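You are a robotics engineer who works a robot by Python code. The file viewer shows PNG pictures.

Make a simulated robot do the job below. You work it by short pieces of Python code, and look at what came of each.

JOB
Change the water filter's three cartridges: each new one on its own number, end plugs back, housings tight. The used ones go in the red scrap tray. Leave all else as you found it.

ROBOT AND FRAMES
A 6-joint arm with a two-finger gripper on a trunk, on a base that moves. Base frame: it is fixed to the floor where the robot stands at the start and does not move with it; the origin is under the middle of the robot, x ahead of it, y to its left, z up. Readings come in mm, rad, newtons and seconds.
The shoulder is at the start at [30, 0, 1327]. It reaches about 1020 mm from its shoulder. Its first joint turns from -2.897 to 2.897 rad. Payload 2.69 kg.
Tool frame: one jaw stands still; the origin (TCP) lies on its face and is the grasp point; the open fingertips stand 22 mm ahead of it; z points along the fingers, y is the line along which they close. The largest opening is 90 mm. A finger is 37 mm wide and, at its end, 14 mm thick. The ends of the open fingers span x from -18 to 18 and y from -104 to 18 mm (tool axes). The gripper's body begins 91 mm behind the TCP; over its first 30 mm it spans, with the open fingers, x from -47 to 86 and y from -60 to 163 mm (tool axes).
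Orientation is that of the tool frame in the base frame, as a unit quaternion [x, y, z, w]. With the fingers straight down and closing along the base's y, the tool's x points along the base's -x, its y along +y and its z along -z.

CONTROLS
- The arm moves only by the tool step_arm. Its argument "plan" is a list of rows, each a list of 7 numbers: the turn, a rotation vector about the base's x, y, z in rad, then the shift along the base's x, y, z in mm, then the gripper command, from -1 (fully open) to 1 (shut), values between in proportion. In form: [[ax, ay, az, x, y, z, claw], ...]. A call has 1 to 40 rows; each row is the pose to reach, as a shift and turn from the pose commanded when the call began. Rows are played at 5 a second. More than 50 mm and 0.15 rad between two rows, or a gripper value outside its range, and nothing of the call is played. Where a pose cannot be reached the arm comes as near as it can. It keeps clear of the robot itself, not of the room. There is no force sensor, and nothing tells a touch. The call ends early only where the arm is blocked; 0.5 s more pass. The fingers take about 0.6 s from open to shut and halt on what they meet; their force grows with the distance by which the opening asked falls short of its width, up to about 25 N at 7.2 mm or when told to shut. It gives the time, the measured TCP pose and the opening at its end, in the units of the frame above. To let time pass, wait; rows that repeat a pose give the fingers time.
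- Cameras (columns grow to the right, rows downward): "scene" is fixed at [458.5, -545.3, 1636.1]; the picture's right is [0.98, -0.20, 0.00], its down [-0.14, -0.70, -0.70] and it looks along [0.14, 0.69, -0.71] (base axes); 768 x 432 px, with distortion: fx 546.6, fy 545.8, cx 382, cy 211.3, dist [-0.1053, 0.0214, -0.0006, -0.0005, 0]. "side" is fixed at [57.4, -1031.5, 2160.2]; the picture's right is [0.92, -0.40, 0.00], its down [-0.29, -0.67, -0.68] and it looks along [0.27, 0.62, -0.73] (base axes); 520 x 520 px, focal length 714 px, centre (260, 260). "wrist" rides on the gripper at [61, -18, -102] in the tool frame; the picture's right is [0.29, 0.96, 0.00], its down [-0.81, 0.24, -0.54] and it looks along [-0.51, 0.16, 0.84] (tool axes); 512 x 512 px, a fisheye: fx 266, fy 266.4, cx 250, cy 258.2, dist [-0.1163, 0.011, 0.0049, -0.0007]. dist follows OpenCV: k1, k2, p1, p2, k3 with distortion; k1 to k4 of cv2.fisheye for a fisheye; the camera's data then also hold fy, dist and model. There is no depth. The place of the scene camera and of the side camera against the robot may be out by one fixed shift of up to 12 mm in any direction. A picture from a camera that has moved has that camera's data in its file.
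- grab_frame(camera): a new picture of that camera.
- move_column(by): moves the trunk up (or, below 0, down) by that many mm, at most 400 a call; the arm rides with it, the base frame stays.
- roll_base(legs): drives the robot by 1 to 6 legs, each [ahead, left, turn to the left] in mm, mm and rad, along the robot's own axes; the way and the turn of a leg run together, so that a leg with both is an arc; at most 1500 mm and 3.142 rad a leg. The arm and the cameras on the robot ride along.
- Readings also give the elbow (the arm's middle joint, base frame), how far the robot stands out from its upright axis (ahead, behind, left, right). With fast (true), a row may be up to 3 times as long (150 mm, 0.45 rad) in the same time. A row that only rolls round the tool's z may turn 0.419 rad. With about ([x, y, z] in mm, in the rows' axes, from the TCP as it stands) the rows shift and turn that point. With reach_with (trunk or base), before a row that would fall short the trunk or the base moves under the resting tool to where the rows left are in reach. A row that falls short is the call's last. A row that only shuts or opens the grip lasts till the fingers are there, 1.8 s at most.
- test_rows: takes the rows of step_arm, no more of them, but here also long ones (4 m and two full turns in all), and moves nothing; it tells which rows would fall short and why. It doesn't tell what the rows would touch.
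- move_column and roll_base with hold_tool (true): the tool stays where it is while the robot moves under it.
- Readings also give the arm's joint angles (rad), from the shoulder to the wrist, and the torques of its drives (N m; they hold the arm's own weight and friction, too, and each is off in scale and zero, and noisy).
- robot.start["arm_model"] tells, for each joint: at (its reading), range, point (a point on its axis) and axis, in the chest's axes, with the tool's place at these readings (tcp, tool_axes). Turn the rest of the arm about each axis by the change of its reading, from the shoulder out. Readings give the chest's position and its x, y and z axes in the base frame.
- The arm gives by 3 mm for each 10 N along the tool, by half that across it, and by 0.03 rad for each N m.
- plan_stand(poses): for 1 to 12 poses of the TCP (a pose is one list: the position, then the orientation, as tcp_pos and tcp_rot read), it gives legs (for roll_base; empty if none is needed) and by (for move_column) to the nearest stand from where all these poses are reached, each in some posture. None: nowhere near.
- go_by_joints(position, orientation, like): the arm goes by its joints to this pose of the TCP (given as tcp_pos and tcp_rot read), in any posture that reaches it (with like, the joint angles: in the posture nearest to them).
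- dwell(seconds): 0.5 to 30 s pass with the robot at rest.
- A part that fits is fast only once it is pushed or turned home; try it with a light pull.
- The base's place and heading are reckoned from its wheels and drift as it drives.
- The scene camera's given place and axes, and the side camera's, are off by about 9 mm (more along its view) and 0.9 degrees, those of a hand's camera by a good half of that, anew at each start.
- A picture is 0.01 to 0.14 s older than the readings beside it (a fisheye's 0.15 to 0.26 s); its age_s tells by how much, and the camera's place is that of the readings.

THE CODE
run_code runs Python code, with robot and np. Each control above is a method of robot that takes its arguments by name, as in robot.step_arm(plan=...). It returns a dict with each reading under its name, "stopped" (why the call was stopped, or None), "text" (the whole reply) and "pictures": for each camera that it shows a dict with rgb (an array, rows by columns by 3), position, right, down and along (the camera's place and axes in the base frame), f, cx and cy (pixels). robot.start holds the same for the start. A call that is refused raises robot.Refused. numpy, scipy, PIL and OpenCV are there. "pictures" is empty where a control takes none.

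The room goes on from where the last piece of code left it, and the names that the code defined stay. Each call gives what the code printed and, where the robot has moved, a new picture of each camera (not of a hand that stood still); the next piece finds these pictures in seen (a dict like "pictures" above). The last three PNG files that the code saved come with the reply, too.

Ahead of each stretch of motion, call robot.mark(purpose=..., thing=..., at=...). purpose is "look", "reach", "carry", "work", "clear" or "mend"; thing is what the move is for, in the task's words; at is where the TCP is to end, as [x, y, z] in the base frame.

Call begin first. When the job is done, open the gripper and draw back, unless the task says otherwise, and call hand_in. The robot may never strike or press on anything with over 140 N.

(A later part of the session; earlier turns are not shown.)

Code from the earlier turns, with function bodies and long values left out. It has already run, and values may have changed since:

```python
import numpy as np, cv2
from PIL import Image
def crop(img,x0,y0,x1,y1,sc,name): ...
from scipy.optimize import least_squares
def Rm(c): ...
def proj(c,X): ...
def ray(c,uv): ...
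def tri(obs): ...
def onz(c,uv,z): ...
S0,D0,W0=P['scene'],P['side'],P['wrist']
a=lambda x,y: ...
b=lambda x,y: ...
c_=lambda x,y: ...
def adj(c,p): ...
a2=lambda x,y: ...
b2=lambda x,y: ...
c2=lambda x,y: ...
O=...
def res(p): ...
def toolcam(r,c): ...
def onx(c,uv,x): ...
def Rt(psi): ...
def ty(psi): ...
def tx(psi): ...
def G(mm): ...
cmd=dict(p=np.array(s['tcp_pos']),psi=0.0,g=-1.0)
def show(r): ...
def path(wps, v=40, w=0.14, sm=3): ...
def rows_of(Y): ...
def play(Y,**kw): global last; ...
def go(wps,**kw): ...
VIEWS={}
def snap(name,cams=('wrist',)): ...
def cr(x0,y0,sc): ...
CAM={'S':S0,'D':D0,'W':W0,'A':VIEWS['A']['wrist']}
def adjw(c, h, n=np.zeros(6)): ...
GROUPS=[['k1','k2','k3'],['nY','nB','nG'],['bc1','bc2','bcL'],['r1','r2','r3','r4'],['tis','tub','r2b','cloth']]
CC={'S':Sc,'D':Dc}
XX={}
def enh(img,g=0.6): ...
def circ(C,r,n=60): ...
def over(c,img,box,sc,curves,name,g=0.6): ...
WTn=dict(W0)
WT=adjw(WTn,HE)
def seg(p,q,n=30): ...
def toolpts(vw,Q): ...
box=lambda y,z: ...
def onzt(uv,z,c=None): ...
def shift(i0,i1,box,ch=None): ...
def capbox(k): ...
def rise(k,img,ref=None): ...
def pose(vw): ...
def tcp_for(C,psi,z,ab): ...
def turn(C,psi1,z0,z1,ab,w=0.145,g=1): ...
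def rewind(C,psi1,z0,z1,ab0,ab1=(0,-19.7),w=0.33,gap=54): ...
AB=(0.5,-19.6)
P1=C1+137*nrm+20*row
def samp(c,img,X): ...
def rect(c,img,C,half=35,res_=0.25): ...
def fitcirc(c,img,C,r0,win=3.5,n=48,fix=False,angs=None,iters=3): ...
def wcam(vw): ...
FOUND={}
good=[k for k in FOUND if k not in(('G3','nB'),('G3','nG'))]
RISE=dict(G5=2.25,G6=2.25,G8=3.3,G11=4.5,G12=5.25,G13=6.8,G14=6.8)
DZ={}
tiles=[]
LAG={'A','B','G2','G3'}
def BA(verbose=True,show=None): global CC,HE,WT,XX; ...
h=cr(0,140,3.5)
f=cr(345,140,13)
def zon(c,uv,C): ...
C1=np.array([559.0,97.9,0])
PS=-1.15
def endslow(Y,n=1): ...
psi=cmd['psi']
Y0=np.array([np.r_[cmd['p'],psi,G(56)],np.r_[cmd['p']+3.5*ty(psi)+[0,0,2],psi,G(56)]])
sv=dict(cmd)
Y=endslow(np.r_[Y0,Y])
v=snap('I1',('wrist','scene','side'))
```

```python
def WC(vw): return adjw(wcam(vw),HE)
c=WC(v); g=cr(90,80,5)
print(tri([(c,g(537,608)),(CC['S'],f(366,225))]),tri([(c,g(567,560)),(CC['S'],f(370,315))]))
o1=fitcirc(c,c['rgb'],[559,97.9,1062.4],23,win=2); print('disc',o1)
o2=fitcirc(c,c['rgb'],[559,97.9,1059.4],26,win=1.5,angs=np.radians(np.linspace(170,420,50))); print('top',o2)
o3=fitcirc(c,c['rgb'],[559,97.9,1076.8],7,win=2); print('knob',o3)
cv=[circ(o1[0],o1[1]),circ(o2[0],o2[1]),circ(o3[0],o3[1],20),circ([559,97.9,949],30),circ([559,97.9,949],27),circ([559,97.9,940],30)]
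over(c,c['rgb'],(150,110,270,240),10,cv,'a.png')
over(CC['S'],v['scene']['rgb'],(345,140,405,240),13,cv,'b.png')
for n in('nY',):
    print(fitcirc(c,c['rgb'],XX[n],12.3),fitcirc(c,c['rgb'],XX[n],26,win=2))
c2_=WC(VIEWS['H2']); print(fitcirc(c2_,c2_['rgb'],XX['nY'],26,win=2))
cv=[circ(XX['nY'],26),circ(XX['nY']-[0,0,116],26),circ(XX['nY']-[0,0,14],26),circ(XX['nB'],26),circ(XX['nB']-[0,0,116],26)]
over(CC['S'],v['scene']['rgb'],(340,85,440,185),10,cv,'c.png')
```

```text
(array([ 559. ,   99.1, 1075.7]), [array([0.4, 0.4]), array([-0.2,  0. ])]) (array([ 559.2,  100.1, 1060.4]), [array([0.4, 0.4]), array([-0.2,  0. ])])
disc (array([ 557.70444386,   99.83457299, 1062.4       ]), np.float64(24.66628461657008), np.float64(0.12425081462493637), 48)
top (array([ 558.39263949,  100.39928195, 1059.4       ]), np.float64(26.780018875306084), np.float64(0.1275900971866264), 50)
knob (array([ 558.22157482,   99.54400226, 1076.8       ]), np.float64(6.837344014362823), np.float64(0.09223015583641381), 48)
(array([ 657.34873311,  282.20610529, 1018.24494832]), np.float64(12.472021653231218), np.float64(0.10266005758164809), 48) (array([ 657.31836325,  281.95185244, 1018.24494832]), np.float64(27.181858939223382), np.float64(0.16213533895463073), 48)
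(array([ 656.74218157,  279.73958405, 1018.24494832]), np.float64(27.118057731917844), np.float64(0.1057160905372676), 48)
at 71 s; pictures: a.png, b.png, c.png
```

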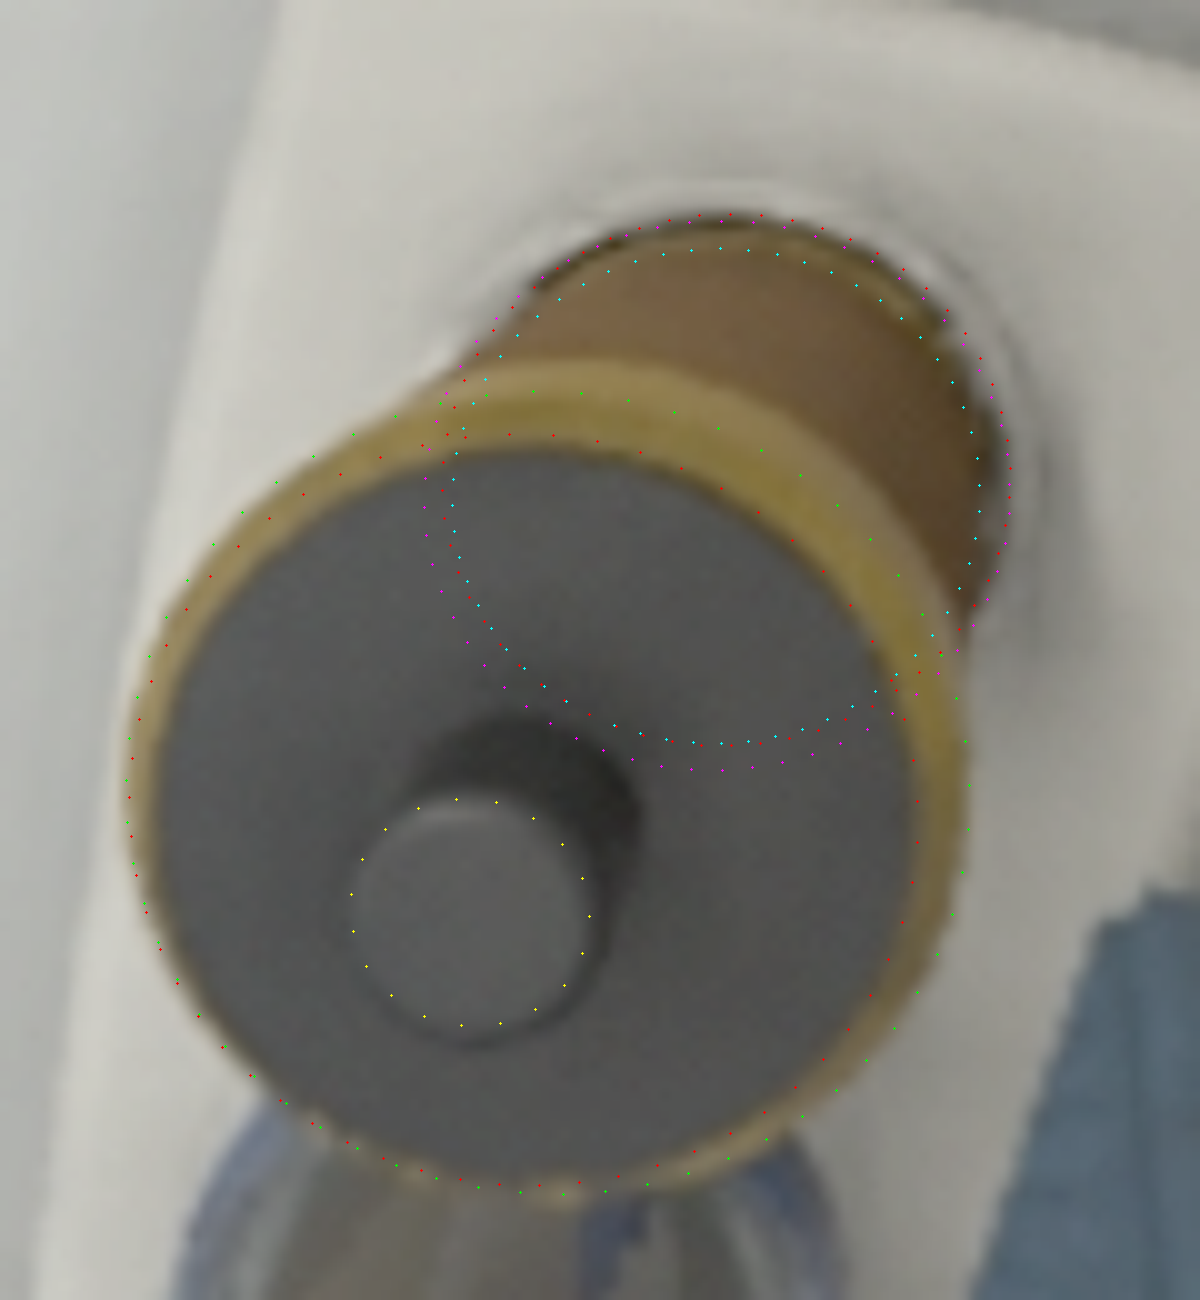

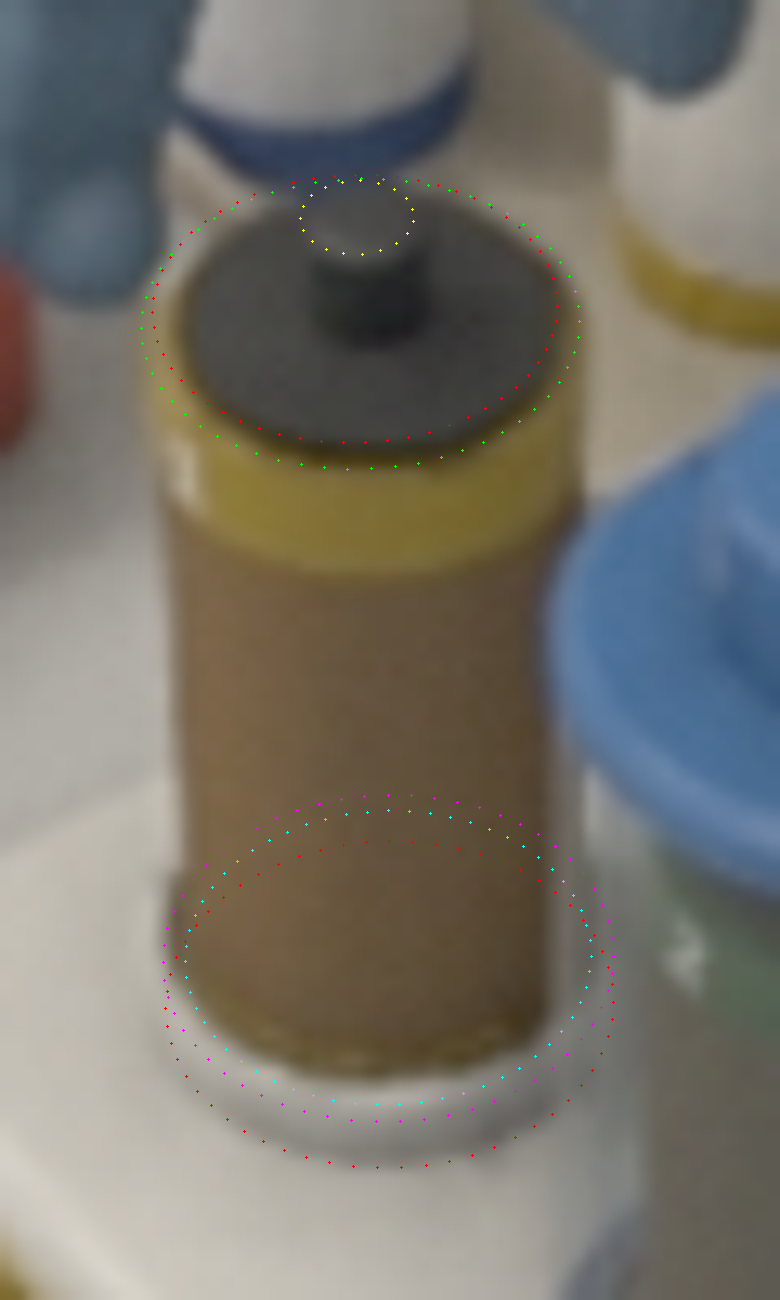

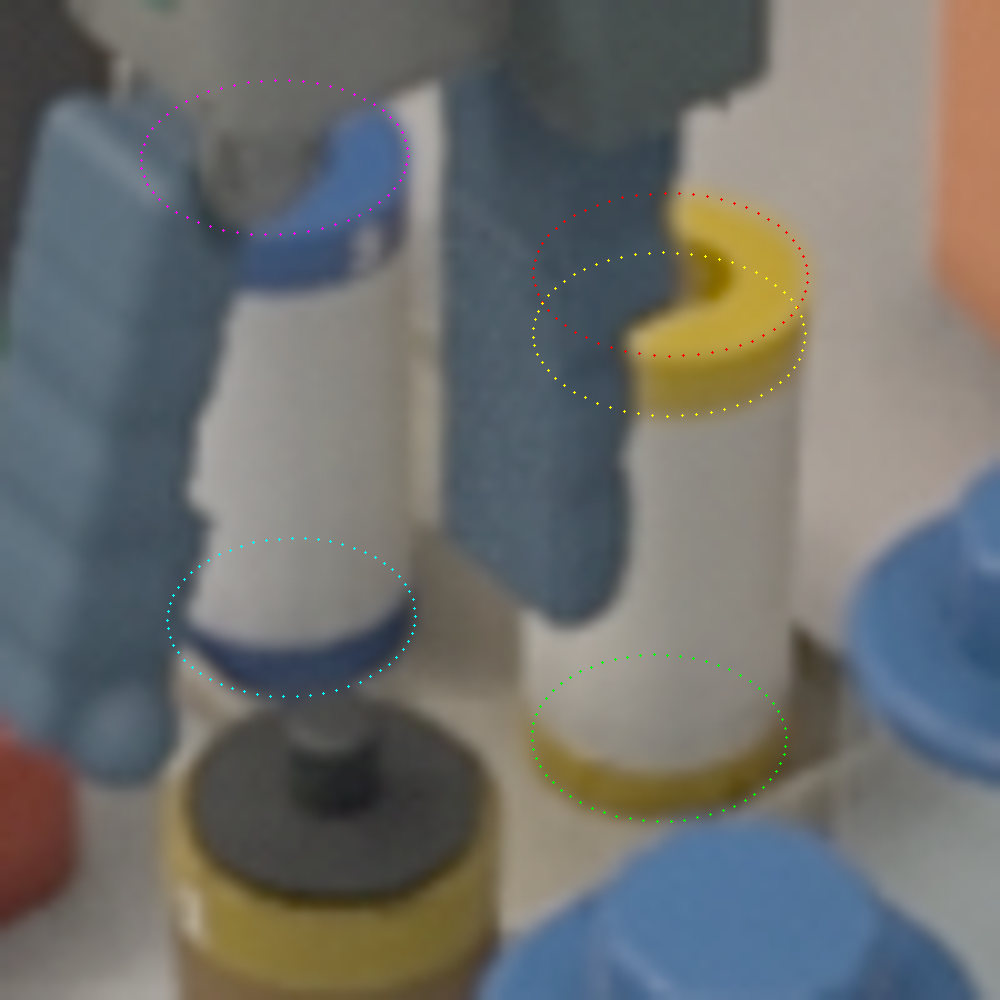

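```python
cmd['p']=cmd['p']+[-1.0,0.4,-0.1]
C1c=np.array([558.6,98.3,0]); ZC=1027.0
def grasp_rows(C,psi,z,rad,gap,clear=3.0,v=22,pre=None):
    wp=(pre or [])+[(tcp_for(C,psi,z+2,(0,-rad-clear)),psi,G(gap),v)]
    Y=path(wp,sm=2)
    e=tcp_for(C,psi,z,(0,-rad))
    return np.r_[Y,[np.r_[e,psi,G(gap-5)]],[np.r_[e,psi,1]]]
Y=grasp_rows(C1c,PS,ZC,27,74,pre=[(tcp_for(C1c,PS,1095,(0,-30)),PS,G(74),15)]); print(Y.round(2))
r=play(Y); v=snap('I2',('wrist','scene','side')); print(pose(v)[2:])
robot.mark(purpose='carry',thing='used cartridge 1',at=[395,400,992])
r=play([np.r_[cmd['p']+[0,0,2],PS,1],np.r_[cmd['p']+[0,0,4],PS,1]])
v=snap('I3',('wrist','scene','side')); print(pose(v)[2:])
crop(enh(v['wrist']['rgb']),60,100,380,420,4,'a.png')
crop(enh(v['scene']['rgb']),320,100,440,250,7,'b.png')
```

```text
[[ 586.18  110.81 1105.71   -1.15   -0.56]
 [ 586.02  110.61 1091.5    -1.15   -0.63]
 [ 585.98  110.55 1074.4    -1.15   -0.64]
 [ 585.98  110.55 1056.24   -1.15   -0.64]
 [ 585.98  110.55 1038.08   -1.15   -0.64]
 [ 585.98  110.55 1029.     -1.15   -0.64]
 [ 583.24  109.33 1027.     -1.15   -0.53]
 [ 583.24  109.33 1027.     -1.15    1.  ]]
t 73.4 stop None tcp [583.0, 107.3, 1027.1] err [-0.2 -2.   0.1] rot err [-0.001  0.006  0.002] gap 59.4
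   q [-0.194, 0.846, 0.0, 1.744, 0.0, 0.553, 1.34] tau [0.55, -25.88, -1.16, -4.9, -0.24, 0.15, -0.11]
(array([ 583. ,  107.3, 1027.1]), array([ 582.81315904,  108.27229195, 1028.1858412 ]))
t 74.2 stop None tcp [582.6, 108.6, 1029.7] err [-0.6 -0.7 -1.3] rot err [-0.001  0.003  0.002] gap 59.4
   q [-0.194, 0.84, 0.0, 1.744, -0.002, 0.559, 1.342] tau [0.31, -27.16, -1.19, -6.77, -0.03, -0.07, -0.25]
(array([ 582.6,  108.6, 1029.7]), array([ 584.17102921,  109.07343347, 1031.48875004]))
at 74 s; pictures: scene, wrist, side, a.png, b.png
```

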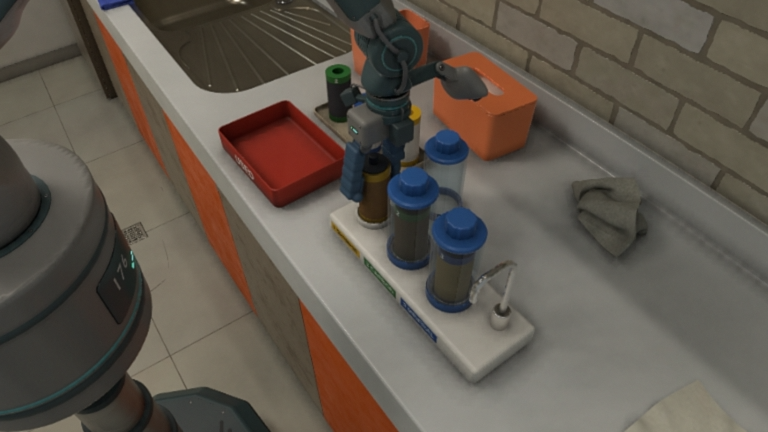

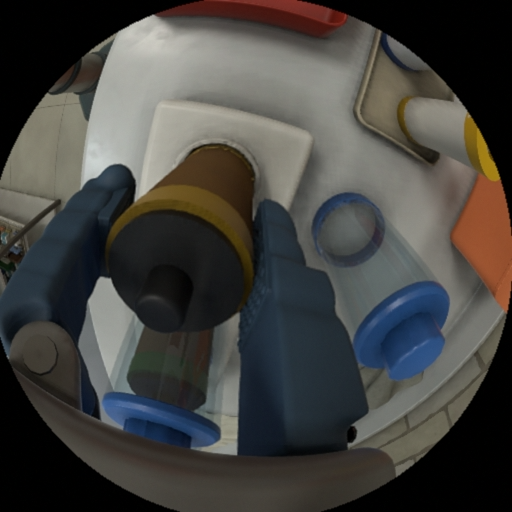

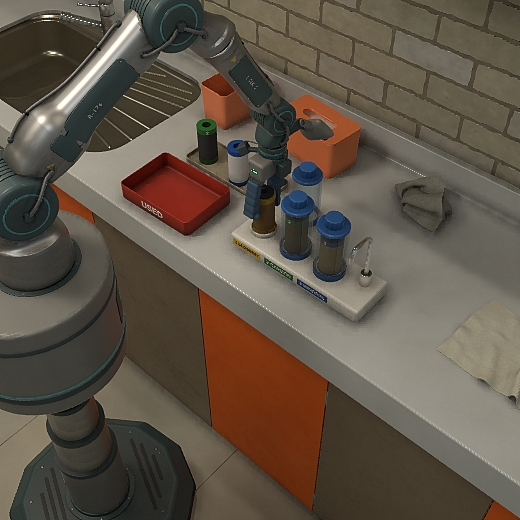

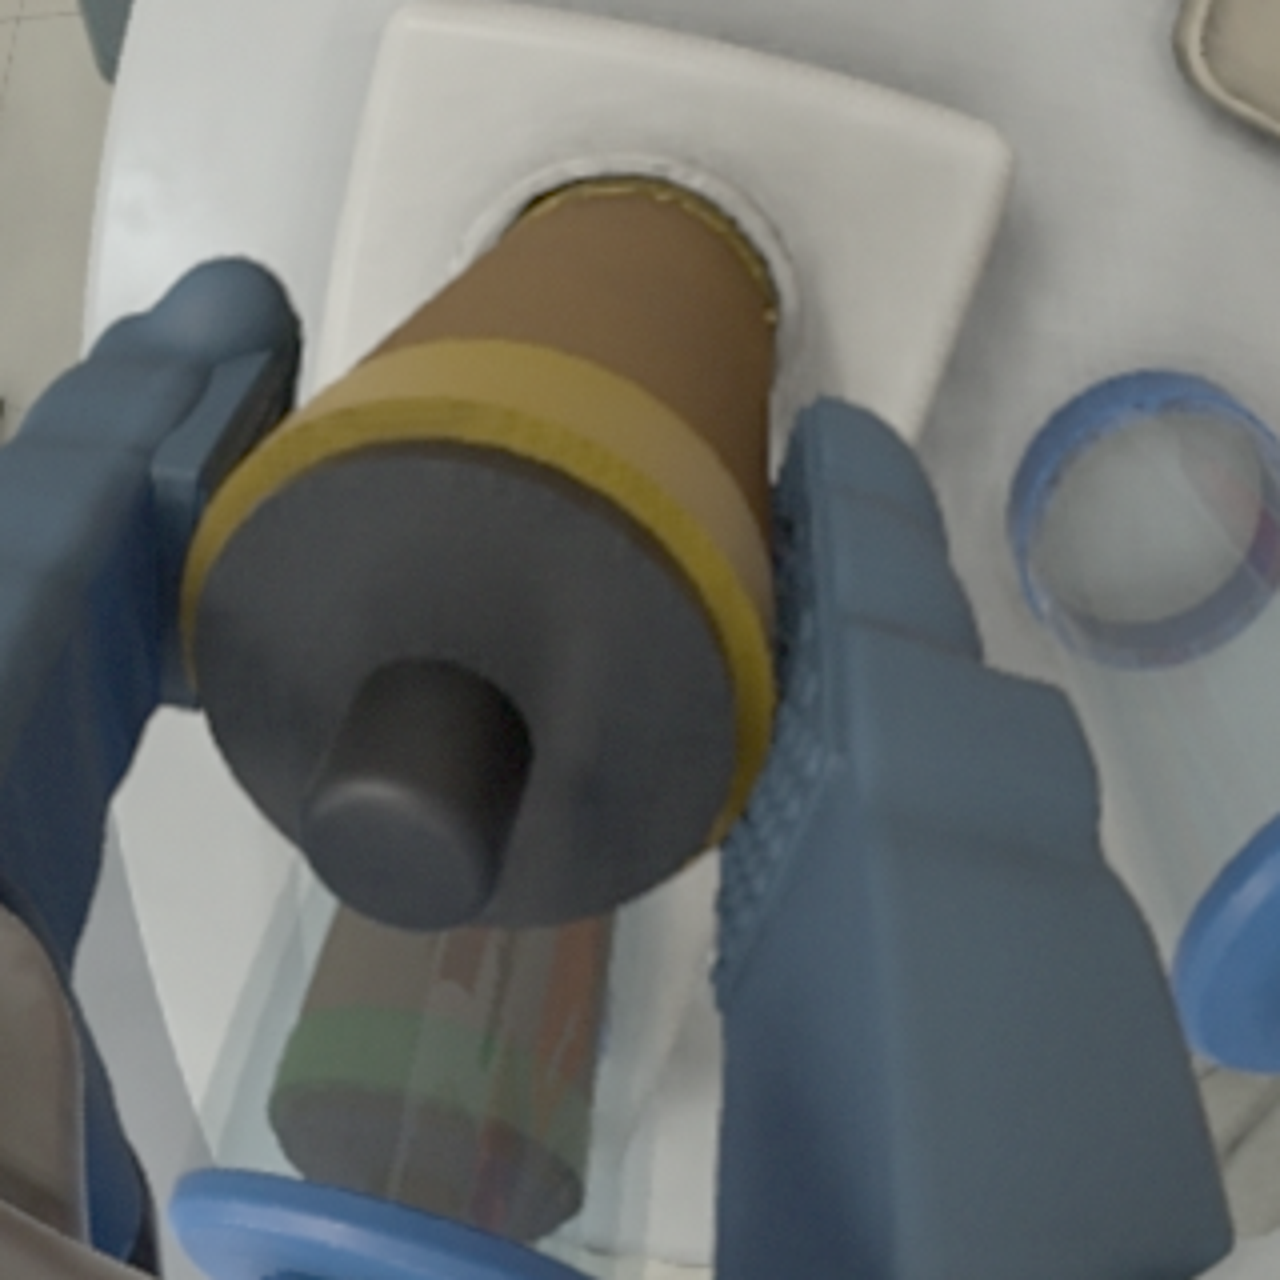

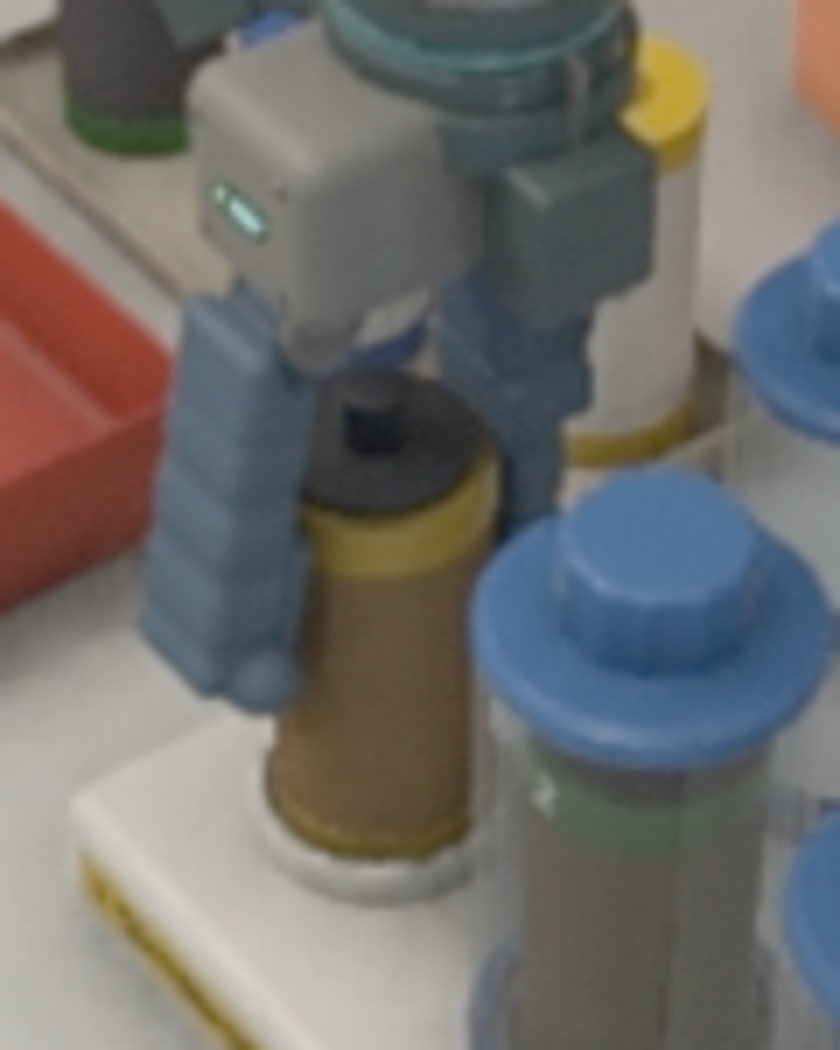

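```python
TC=(XX['r1']+XX['r2']+XX['r3']+XX['r4'])/4; td=(XX['r1']+XX['r4']-XX['r2']-XX['r3']); td[2]=0; td/=np.linalg.norm(td); TC[2]=0
TT={1:TC+67*td,2:TC,3:TC-67*td}; print(TT)
ABc=(0,-27)
wp=[(tcp_for(C1c,PS,1050,ABc),PS,1,15),(tcp_for(C1c,PS,1150,ABc),PS,1,32),(tcp_for(C1c+[-25,42,0],PS,1155,ABc),PS,1,35),(tcp_for(TT[1],PS,1075,ABc),PS,1,42),(tcp_for(TT[1],PS,1003,ABc),PS,1,28),(tcp_for(TT[1],PS,987.5,ABc),PS,1,7)]
Y=endslow(path(wp)); print(Y[:,:3].round(0).tolist()); print(robot.test_rows(plan=rows_of(Y))['text'])
r=play(Y); v=snap('J1',('wrist','scene','side')); print(pose(v)[2:])
crop(enh(v['scene']['rgb']),200,40,440,250,5,'a.png')
crop(enh(v['scene']['rgb']),345,185,405,240,16,'b.png')
crop(enh(v['side']['rgb']),240,200,290,250,16,'c.png')
```

```text
{1: array([382.78246935, 393.81777425,   0.        ]), 2: array([412.60492834, 333.82093317,   0.        ]), 3: array([442.42738734, 273.82409209,   0.        ])}
[[583.0, 109.0, 1036.0], [583.0, 109.0, 1050.0], [583.0, 109.0, 1075.0], [583.0, 109.0, 1105.0], [580.0, 115.0, 1131.0], [570.0, 131.0, 1147.0], [554.0, 158.0, 1149.0], [534.0, 191.0, 1142.0], [514.0, 226.0, 1131.0], [493.0, 260.0, 1121.0], [473.0, 295.0, 1110.0], [452.0, 330.0, 1099.0], [432.0, 364.0, 1088.0], [417.0, 389.0, 1072.0], [409.0, 403.0, 1051.0], [407.0, 405.0, 1026.0], [407.0, 405.0, 1007.0], [407.0, 405.0, 994.0], [407.0, 405.0, 990.0], [407.0, 405.0, 987.0], [407.0, 405.0, 987.0]]
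every row is in reach
t 78.6 stop None tcp [407.2, 404.6, 988.9] err [-0.2 -0.2  1.4] rot err [-0.001  0.006  0.002] gap 59.4
   q [-0.82, 0.911, 0.0, 1.758, 0.005, 0.475, 1.963] tau [-0.53, -25.31, -1.64, -5.62, -0.14, -0.02, -0.04]
(array([407.2, 404.6, 988.9]), array([407.13691767, 405.02644538, 988.17682119]))
at 79 s; pictures: scene, wrist, side, a.png, b.png, c.png
```

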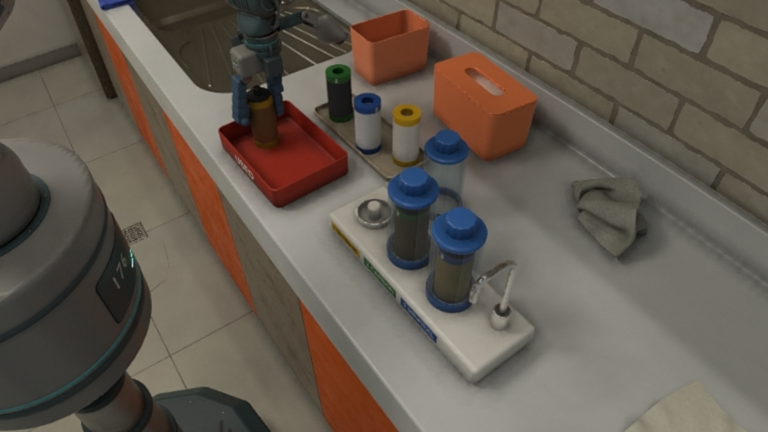

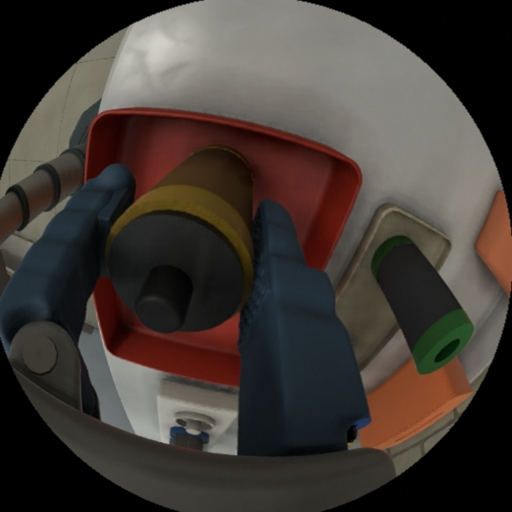

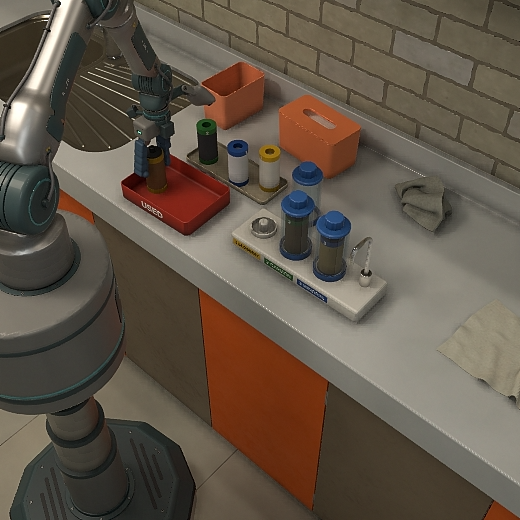

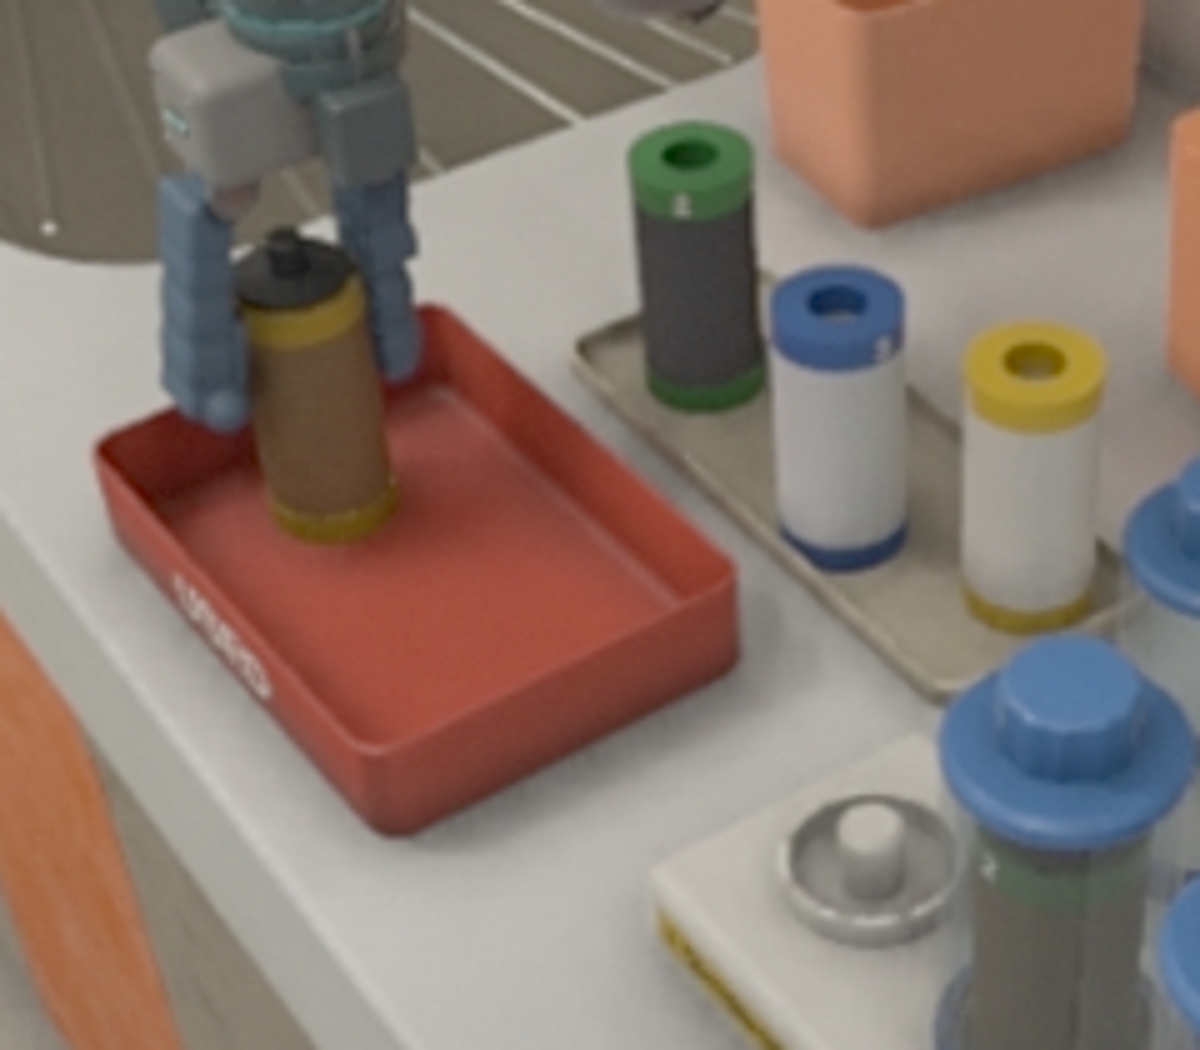

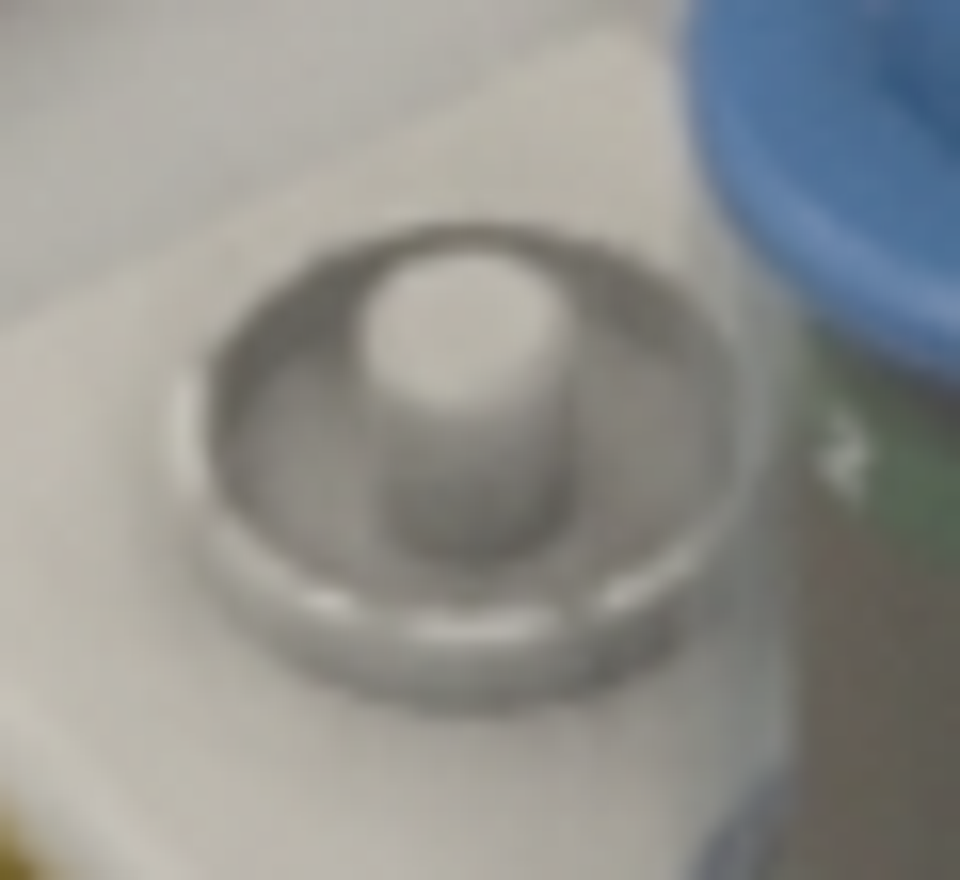

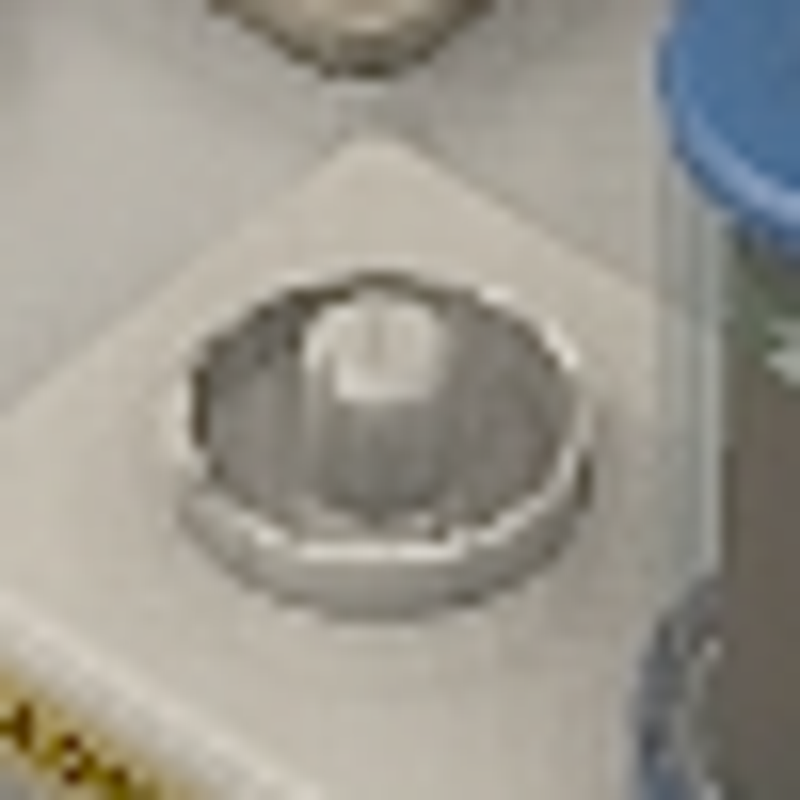

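```python
def chain(*parts):
    # parts: callables giving rows; each starts where the one before ends
    sv=dict(cmd); out=[]
    for fn in parts:
        Z=np.atleast_2d(fn()); out.append(Z); cmd.update(p=Z[-1,:3].copy(),psi=float(Z[-1,3]),g=float(Z[-1,4]))
    cmd.update(sv); return np.concatenate(out)
def release(gap,back=3.0):
    p,ps=cmd['p'],cmd['psi']
    return np.array([np.r_[p,ps,G(gap)],np.r_[p+back*ty(ps)+[0,0,1.5],ps,G(gap)]])
ZN=987.7; NY=XX['nY']
robot.mark(purpose='clear',thing='used cartridge 1',at=list(cmd['p']+3*ty(PS)+[0,0,85]))
Y=chain(lambda:release(74),lambda:path([(cmd['p']+[0,0,60],PS,G(74),28)],sm=2)[:-1])
n1=len(Y)
Y=chain(lambda:release(74),lambda:grasp_rows(NY,PS,ZN,27,74,v=22,pre=[(cmd['p']+[0,0,86],PS,G(74),30),(tcp_for(NY,PS,1075,(0,-30)),PS,G(74),45)]))
print(Y.round(1)); print(robot.test_rows(plan=rows_of(Y))['text'])
robot.mark(purpose='reach',thing='new cartridge 1',at=list(Y[-1,:3]))
r=play(Y); v=snap('K1',('wrist','scene','side')); print(pose(v)[2:])
crop(enh(v['wrist']['rgb']),60,100,380,420,4,'a.png')
crop(enh(v['scene']['rgb']),200,20,480,250,5,'b.png')
```

```text
[[ 407.4  404.8  987.5   -1.2   -0.6]
 [ 410.2  406.1  989.    -1.2   -0.6]
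 [ 410.2  406.1 1003.3   -1.2   -0.6]
 [ 410.2  406.1 1031.9   -1.2   -0.6]
 [ 410.2  406.1 1060.4   -1.2   -0.6]
 [ 429.8  398.  1074.9   -1.2   -0.6]
 [ 469.2  381.7 1075.    -1.2   -0.6]
 [ 508.8  365.3 1075.    -1.2   -0.6]
 [ 548.5  348.9 1075.    -1.2   -0.6]
 [ 588.1  332.5 1075.    -1.2   -0.6]
 [ 627.7  316.1 1075.    -1.2   -0.6]
 [ 665.9  300.3 1074.3   -1.2   -0.6]
 [ 684.3  292.7 1063.1   -1.2   -0.6]
 [ 684.3  292.7 1042.1   -1.2   -0.6]
 [ 684.3  292.7 1021.1   -1.2   -0.6]
 [ 684.3  292.7 1000.2   -1.2   -0.6]
 [ 684.3  292.7  989.7   -1.2   -0.6]
 [ 681.6  291.5  987.7   -1.2   -0.5]
 [ 681.6  291.5  987.7   -1.2    1. ]]
every row is in reach
t 84.7 stop None tcp [680.4, 290.8, 987.8] err [-1.2 -0.7  0.1] rot err [-0.003 -0.001  0.002] gap 57.3
   q [-0.422, 1.203, 0.0, 1.052, -0.003, 0.883, 1.571] tau [0.09, -33.3, -0.83, -8.36, -0.05, 0.07, -0.2]
(array([680.4, 290.8, 987.8]), array([680.11099821, 290.57809214, 988.31168692]))
at 85 s; pictures: scene, wrist, side, a.png, b.png
```

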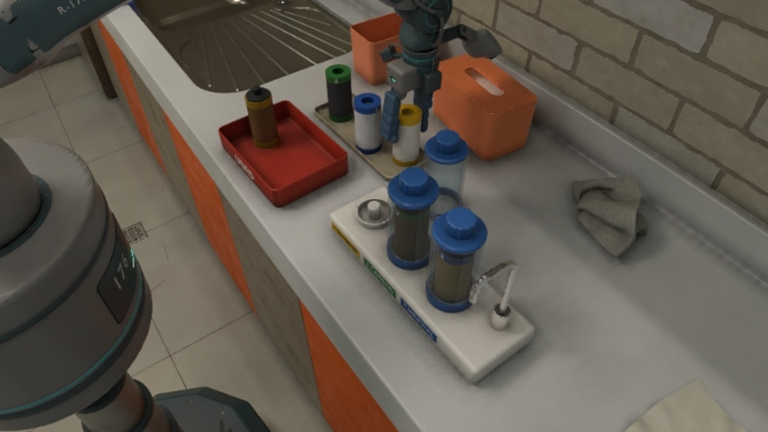

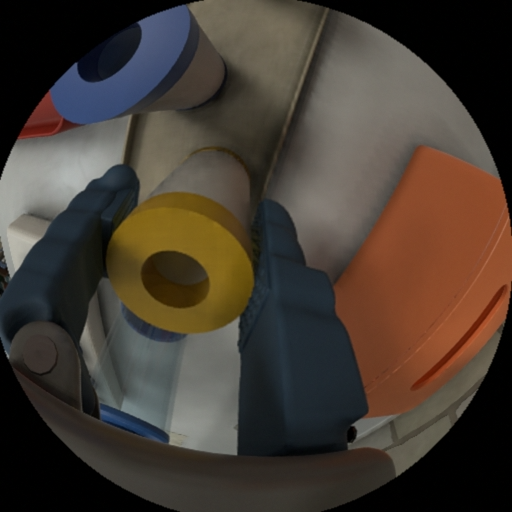

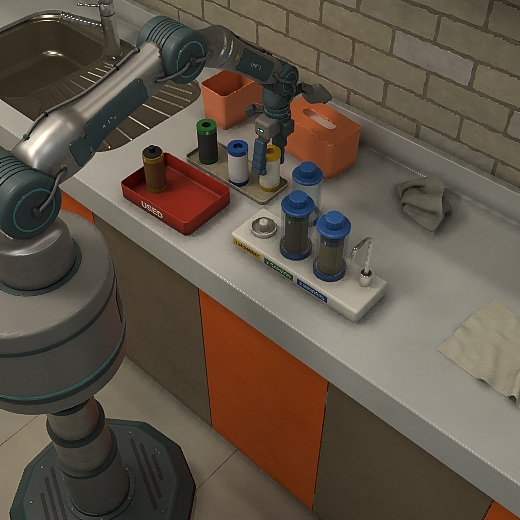

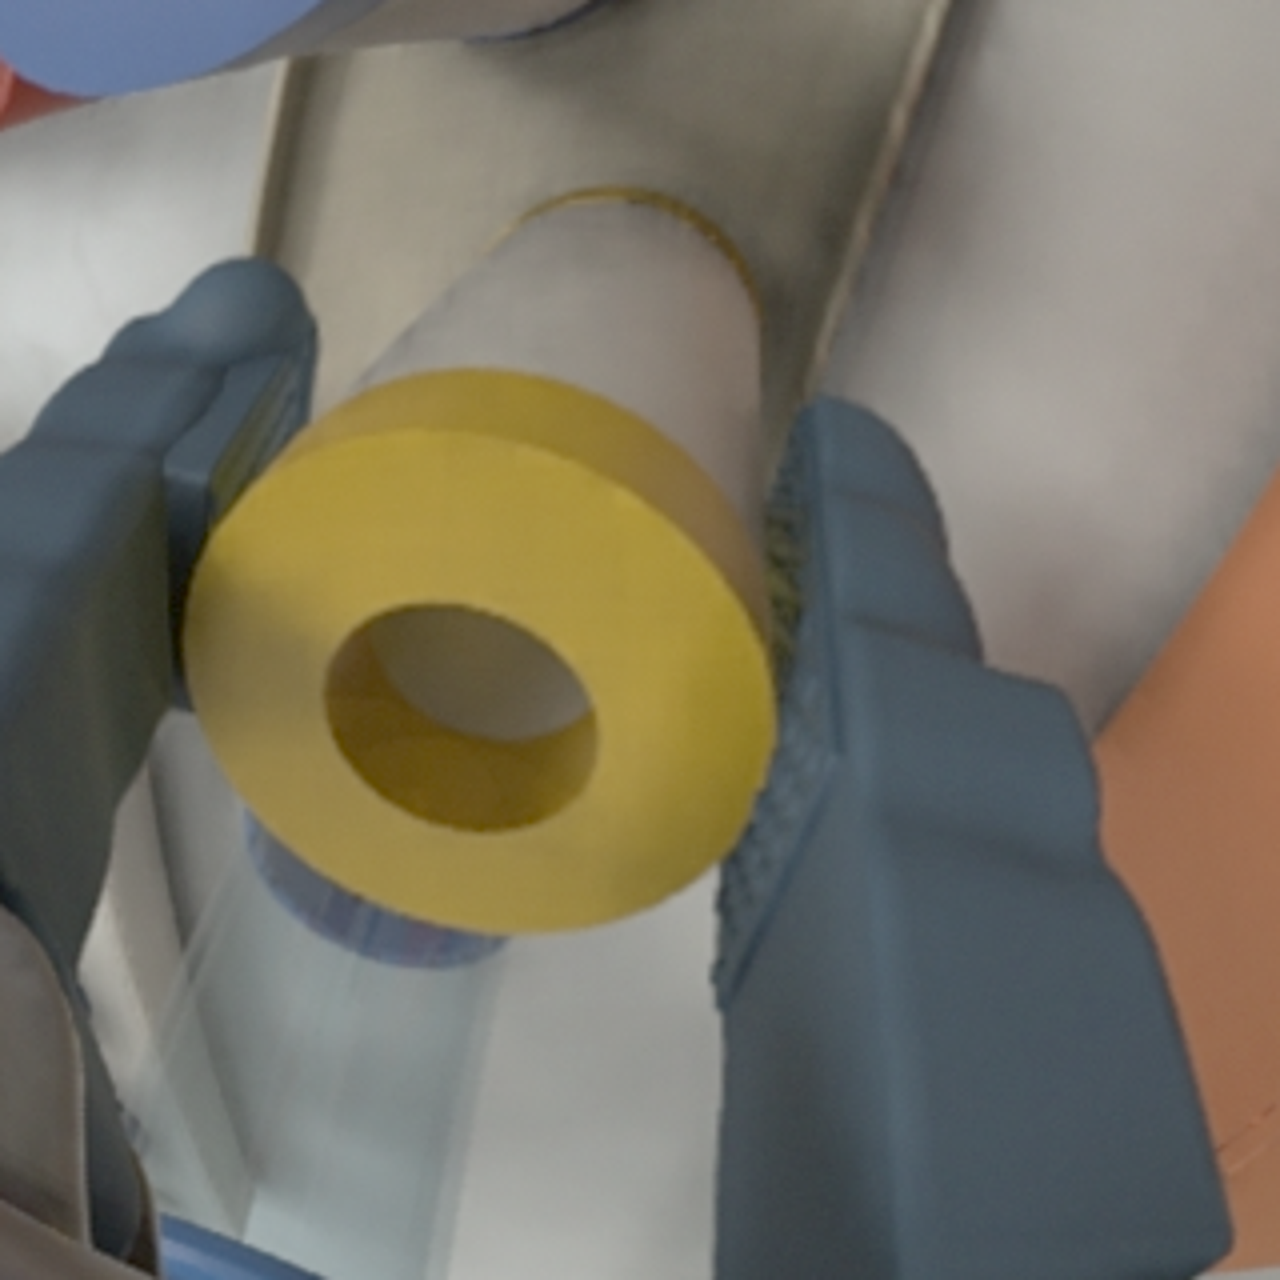

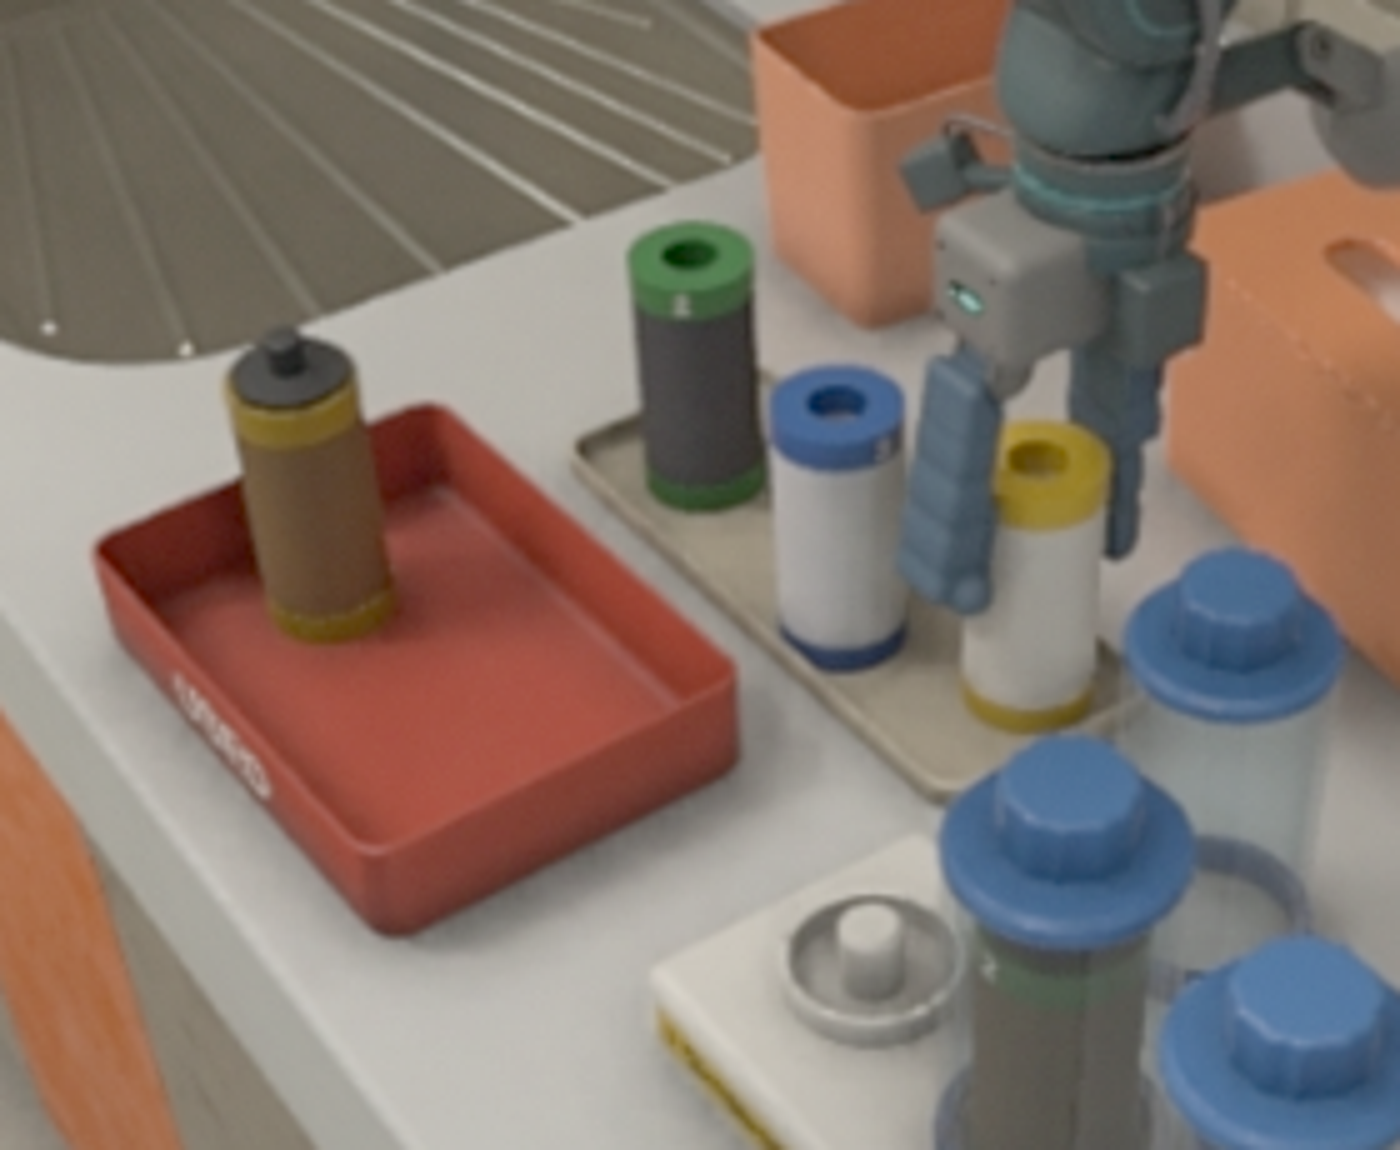

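```python
robot.mark(purpose='carry',thing='new cartridge 1',at=list(tcp_for(C1,PS,1027,ABc)))
wp=[(cmd['p']+[0,0,45],PS,1,22),(tcp_for(NY+[-25,-45,0],PS,1078,ABc),PS,1,35),(tcp_for(C1,PS,1082,ABc),PS,1,38),(tcp_for(C1,PS,1063,ABc),PS,1,12)]
Y=endslow(path(wp)); print(Y[:,:3].round(0).tolist())
r=play(Y); v=snap('K2',('wrist','scene','side')); print(pose(v)[2:])
def inhand(vw,z0=-30.5):
    # cartridge in the tool frame (z flipped to point up for the circle fit)
    c=dict(WT); c['rgb']=vw['wrist']['rgb']; z=z0; C=np.array([0,-27,z])
    for i in range(4):
        o=fitcirc(c,c['rgb'],C,27,win=3,n=72); cp=np.array(c['position']); C=cp+(o[0]-cp)*27/o[1]
    o2=fitcirc(c,c['rgb'],C,12.5,win=2)
    return C,o,o2,c
for n in('I2','I3','K1','K2'):
    C,o,o2,c=inhand(VIEWS[n]); print(n,C.round(2),o[1:],o2 and (o2[0].round(2),o2[1]))
crop(enh(v['wrist']['rgb']),150,110,290,230,10,'a.png')
crop(enh(VIEWS['I2']['wrist']['rgb']),150,110,290,230,10,'b.png')
crop(enh(v['scene']['rgb']),345,140,405,240,13,'c.png')
```

```text
[[682.0, 291.0, 995.0], [682.0, 291.0, 1009.0], [678.0, 285.0, 1031.0], [670.0, 271.0, 1053.0], [657.0, 247.0, 1069.0], [641.0, 218.0, 1078.0], [624.0, 186.0, 1080.0], [607.0, 153.0, 1081.0], [594.0, 128.0, 1079.0], [586.0, 113.0, 1073.0], [584.0, 109.0, 1067.0], [584.0, 109.0, 1063.0], [584.0, 109.0, 1063.0]]
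t 88.3 stop None tcp [583.1, 108.2, 1064.2] err [-0.5 -0.7  1.2] rot err [-0.002  0.001  0.002] gap 56.6
   q [-0.194, 0.775, 0.0, 1.756, -0.005, 0.607, 1.346] tau [-0.26, -25.65, -1.38, -7.05, -0.06, -0.18, -0.23]
(array([ 583.1,  108.2, 1064.2]), array([ 581.71500627,  108.7905879 , 1064.58562794]))
I2 [  0.65 -26.09 -32.51] (np.float64(27.05335794190288), np.float64(0.18041684229948274), 70) (array([ -1.25, -27.18, -32.51]), np.float64(12.750390159056924))
I3 [  0.66 -26.09 -32.54] (np.float64(26.99007916389399), np.float64(0.19108193486357905), 70) (array([  0.64, -26.72, -32.54]), np.float64(12.409780979539516))
K1 [ -1.64 -25.62 -32.54] (np.float64(26.988363391693404), np.float64(0.19001347373878374), 68) (array([ -1.7 , -25.38, -32.54]), np.float64(12.382620676174394))
K2 [ -1.58 -25.57 -32.56] (np.float64(26.99320364795514), np.float64(0.10563987157173926), 72) (array([ -1.67, -25.36, -32.56]), np.float64(12.36452630719262))
at 88 s; pictures: scene, wrist, side, a.png, b.png, c.png
```

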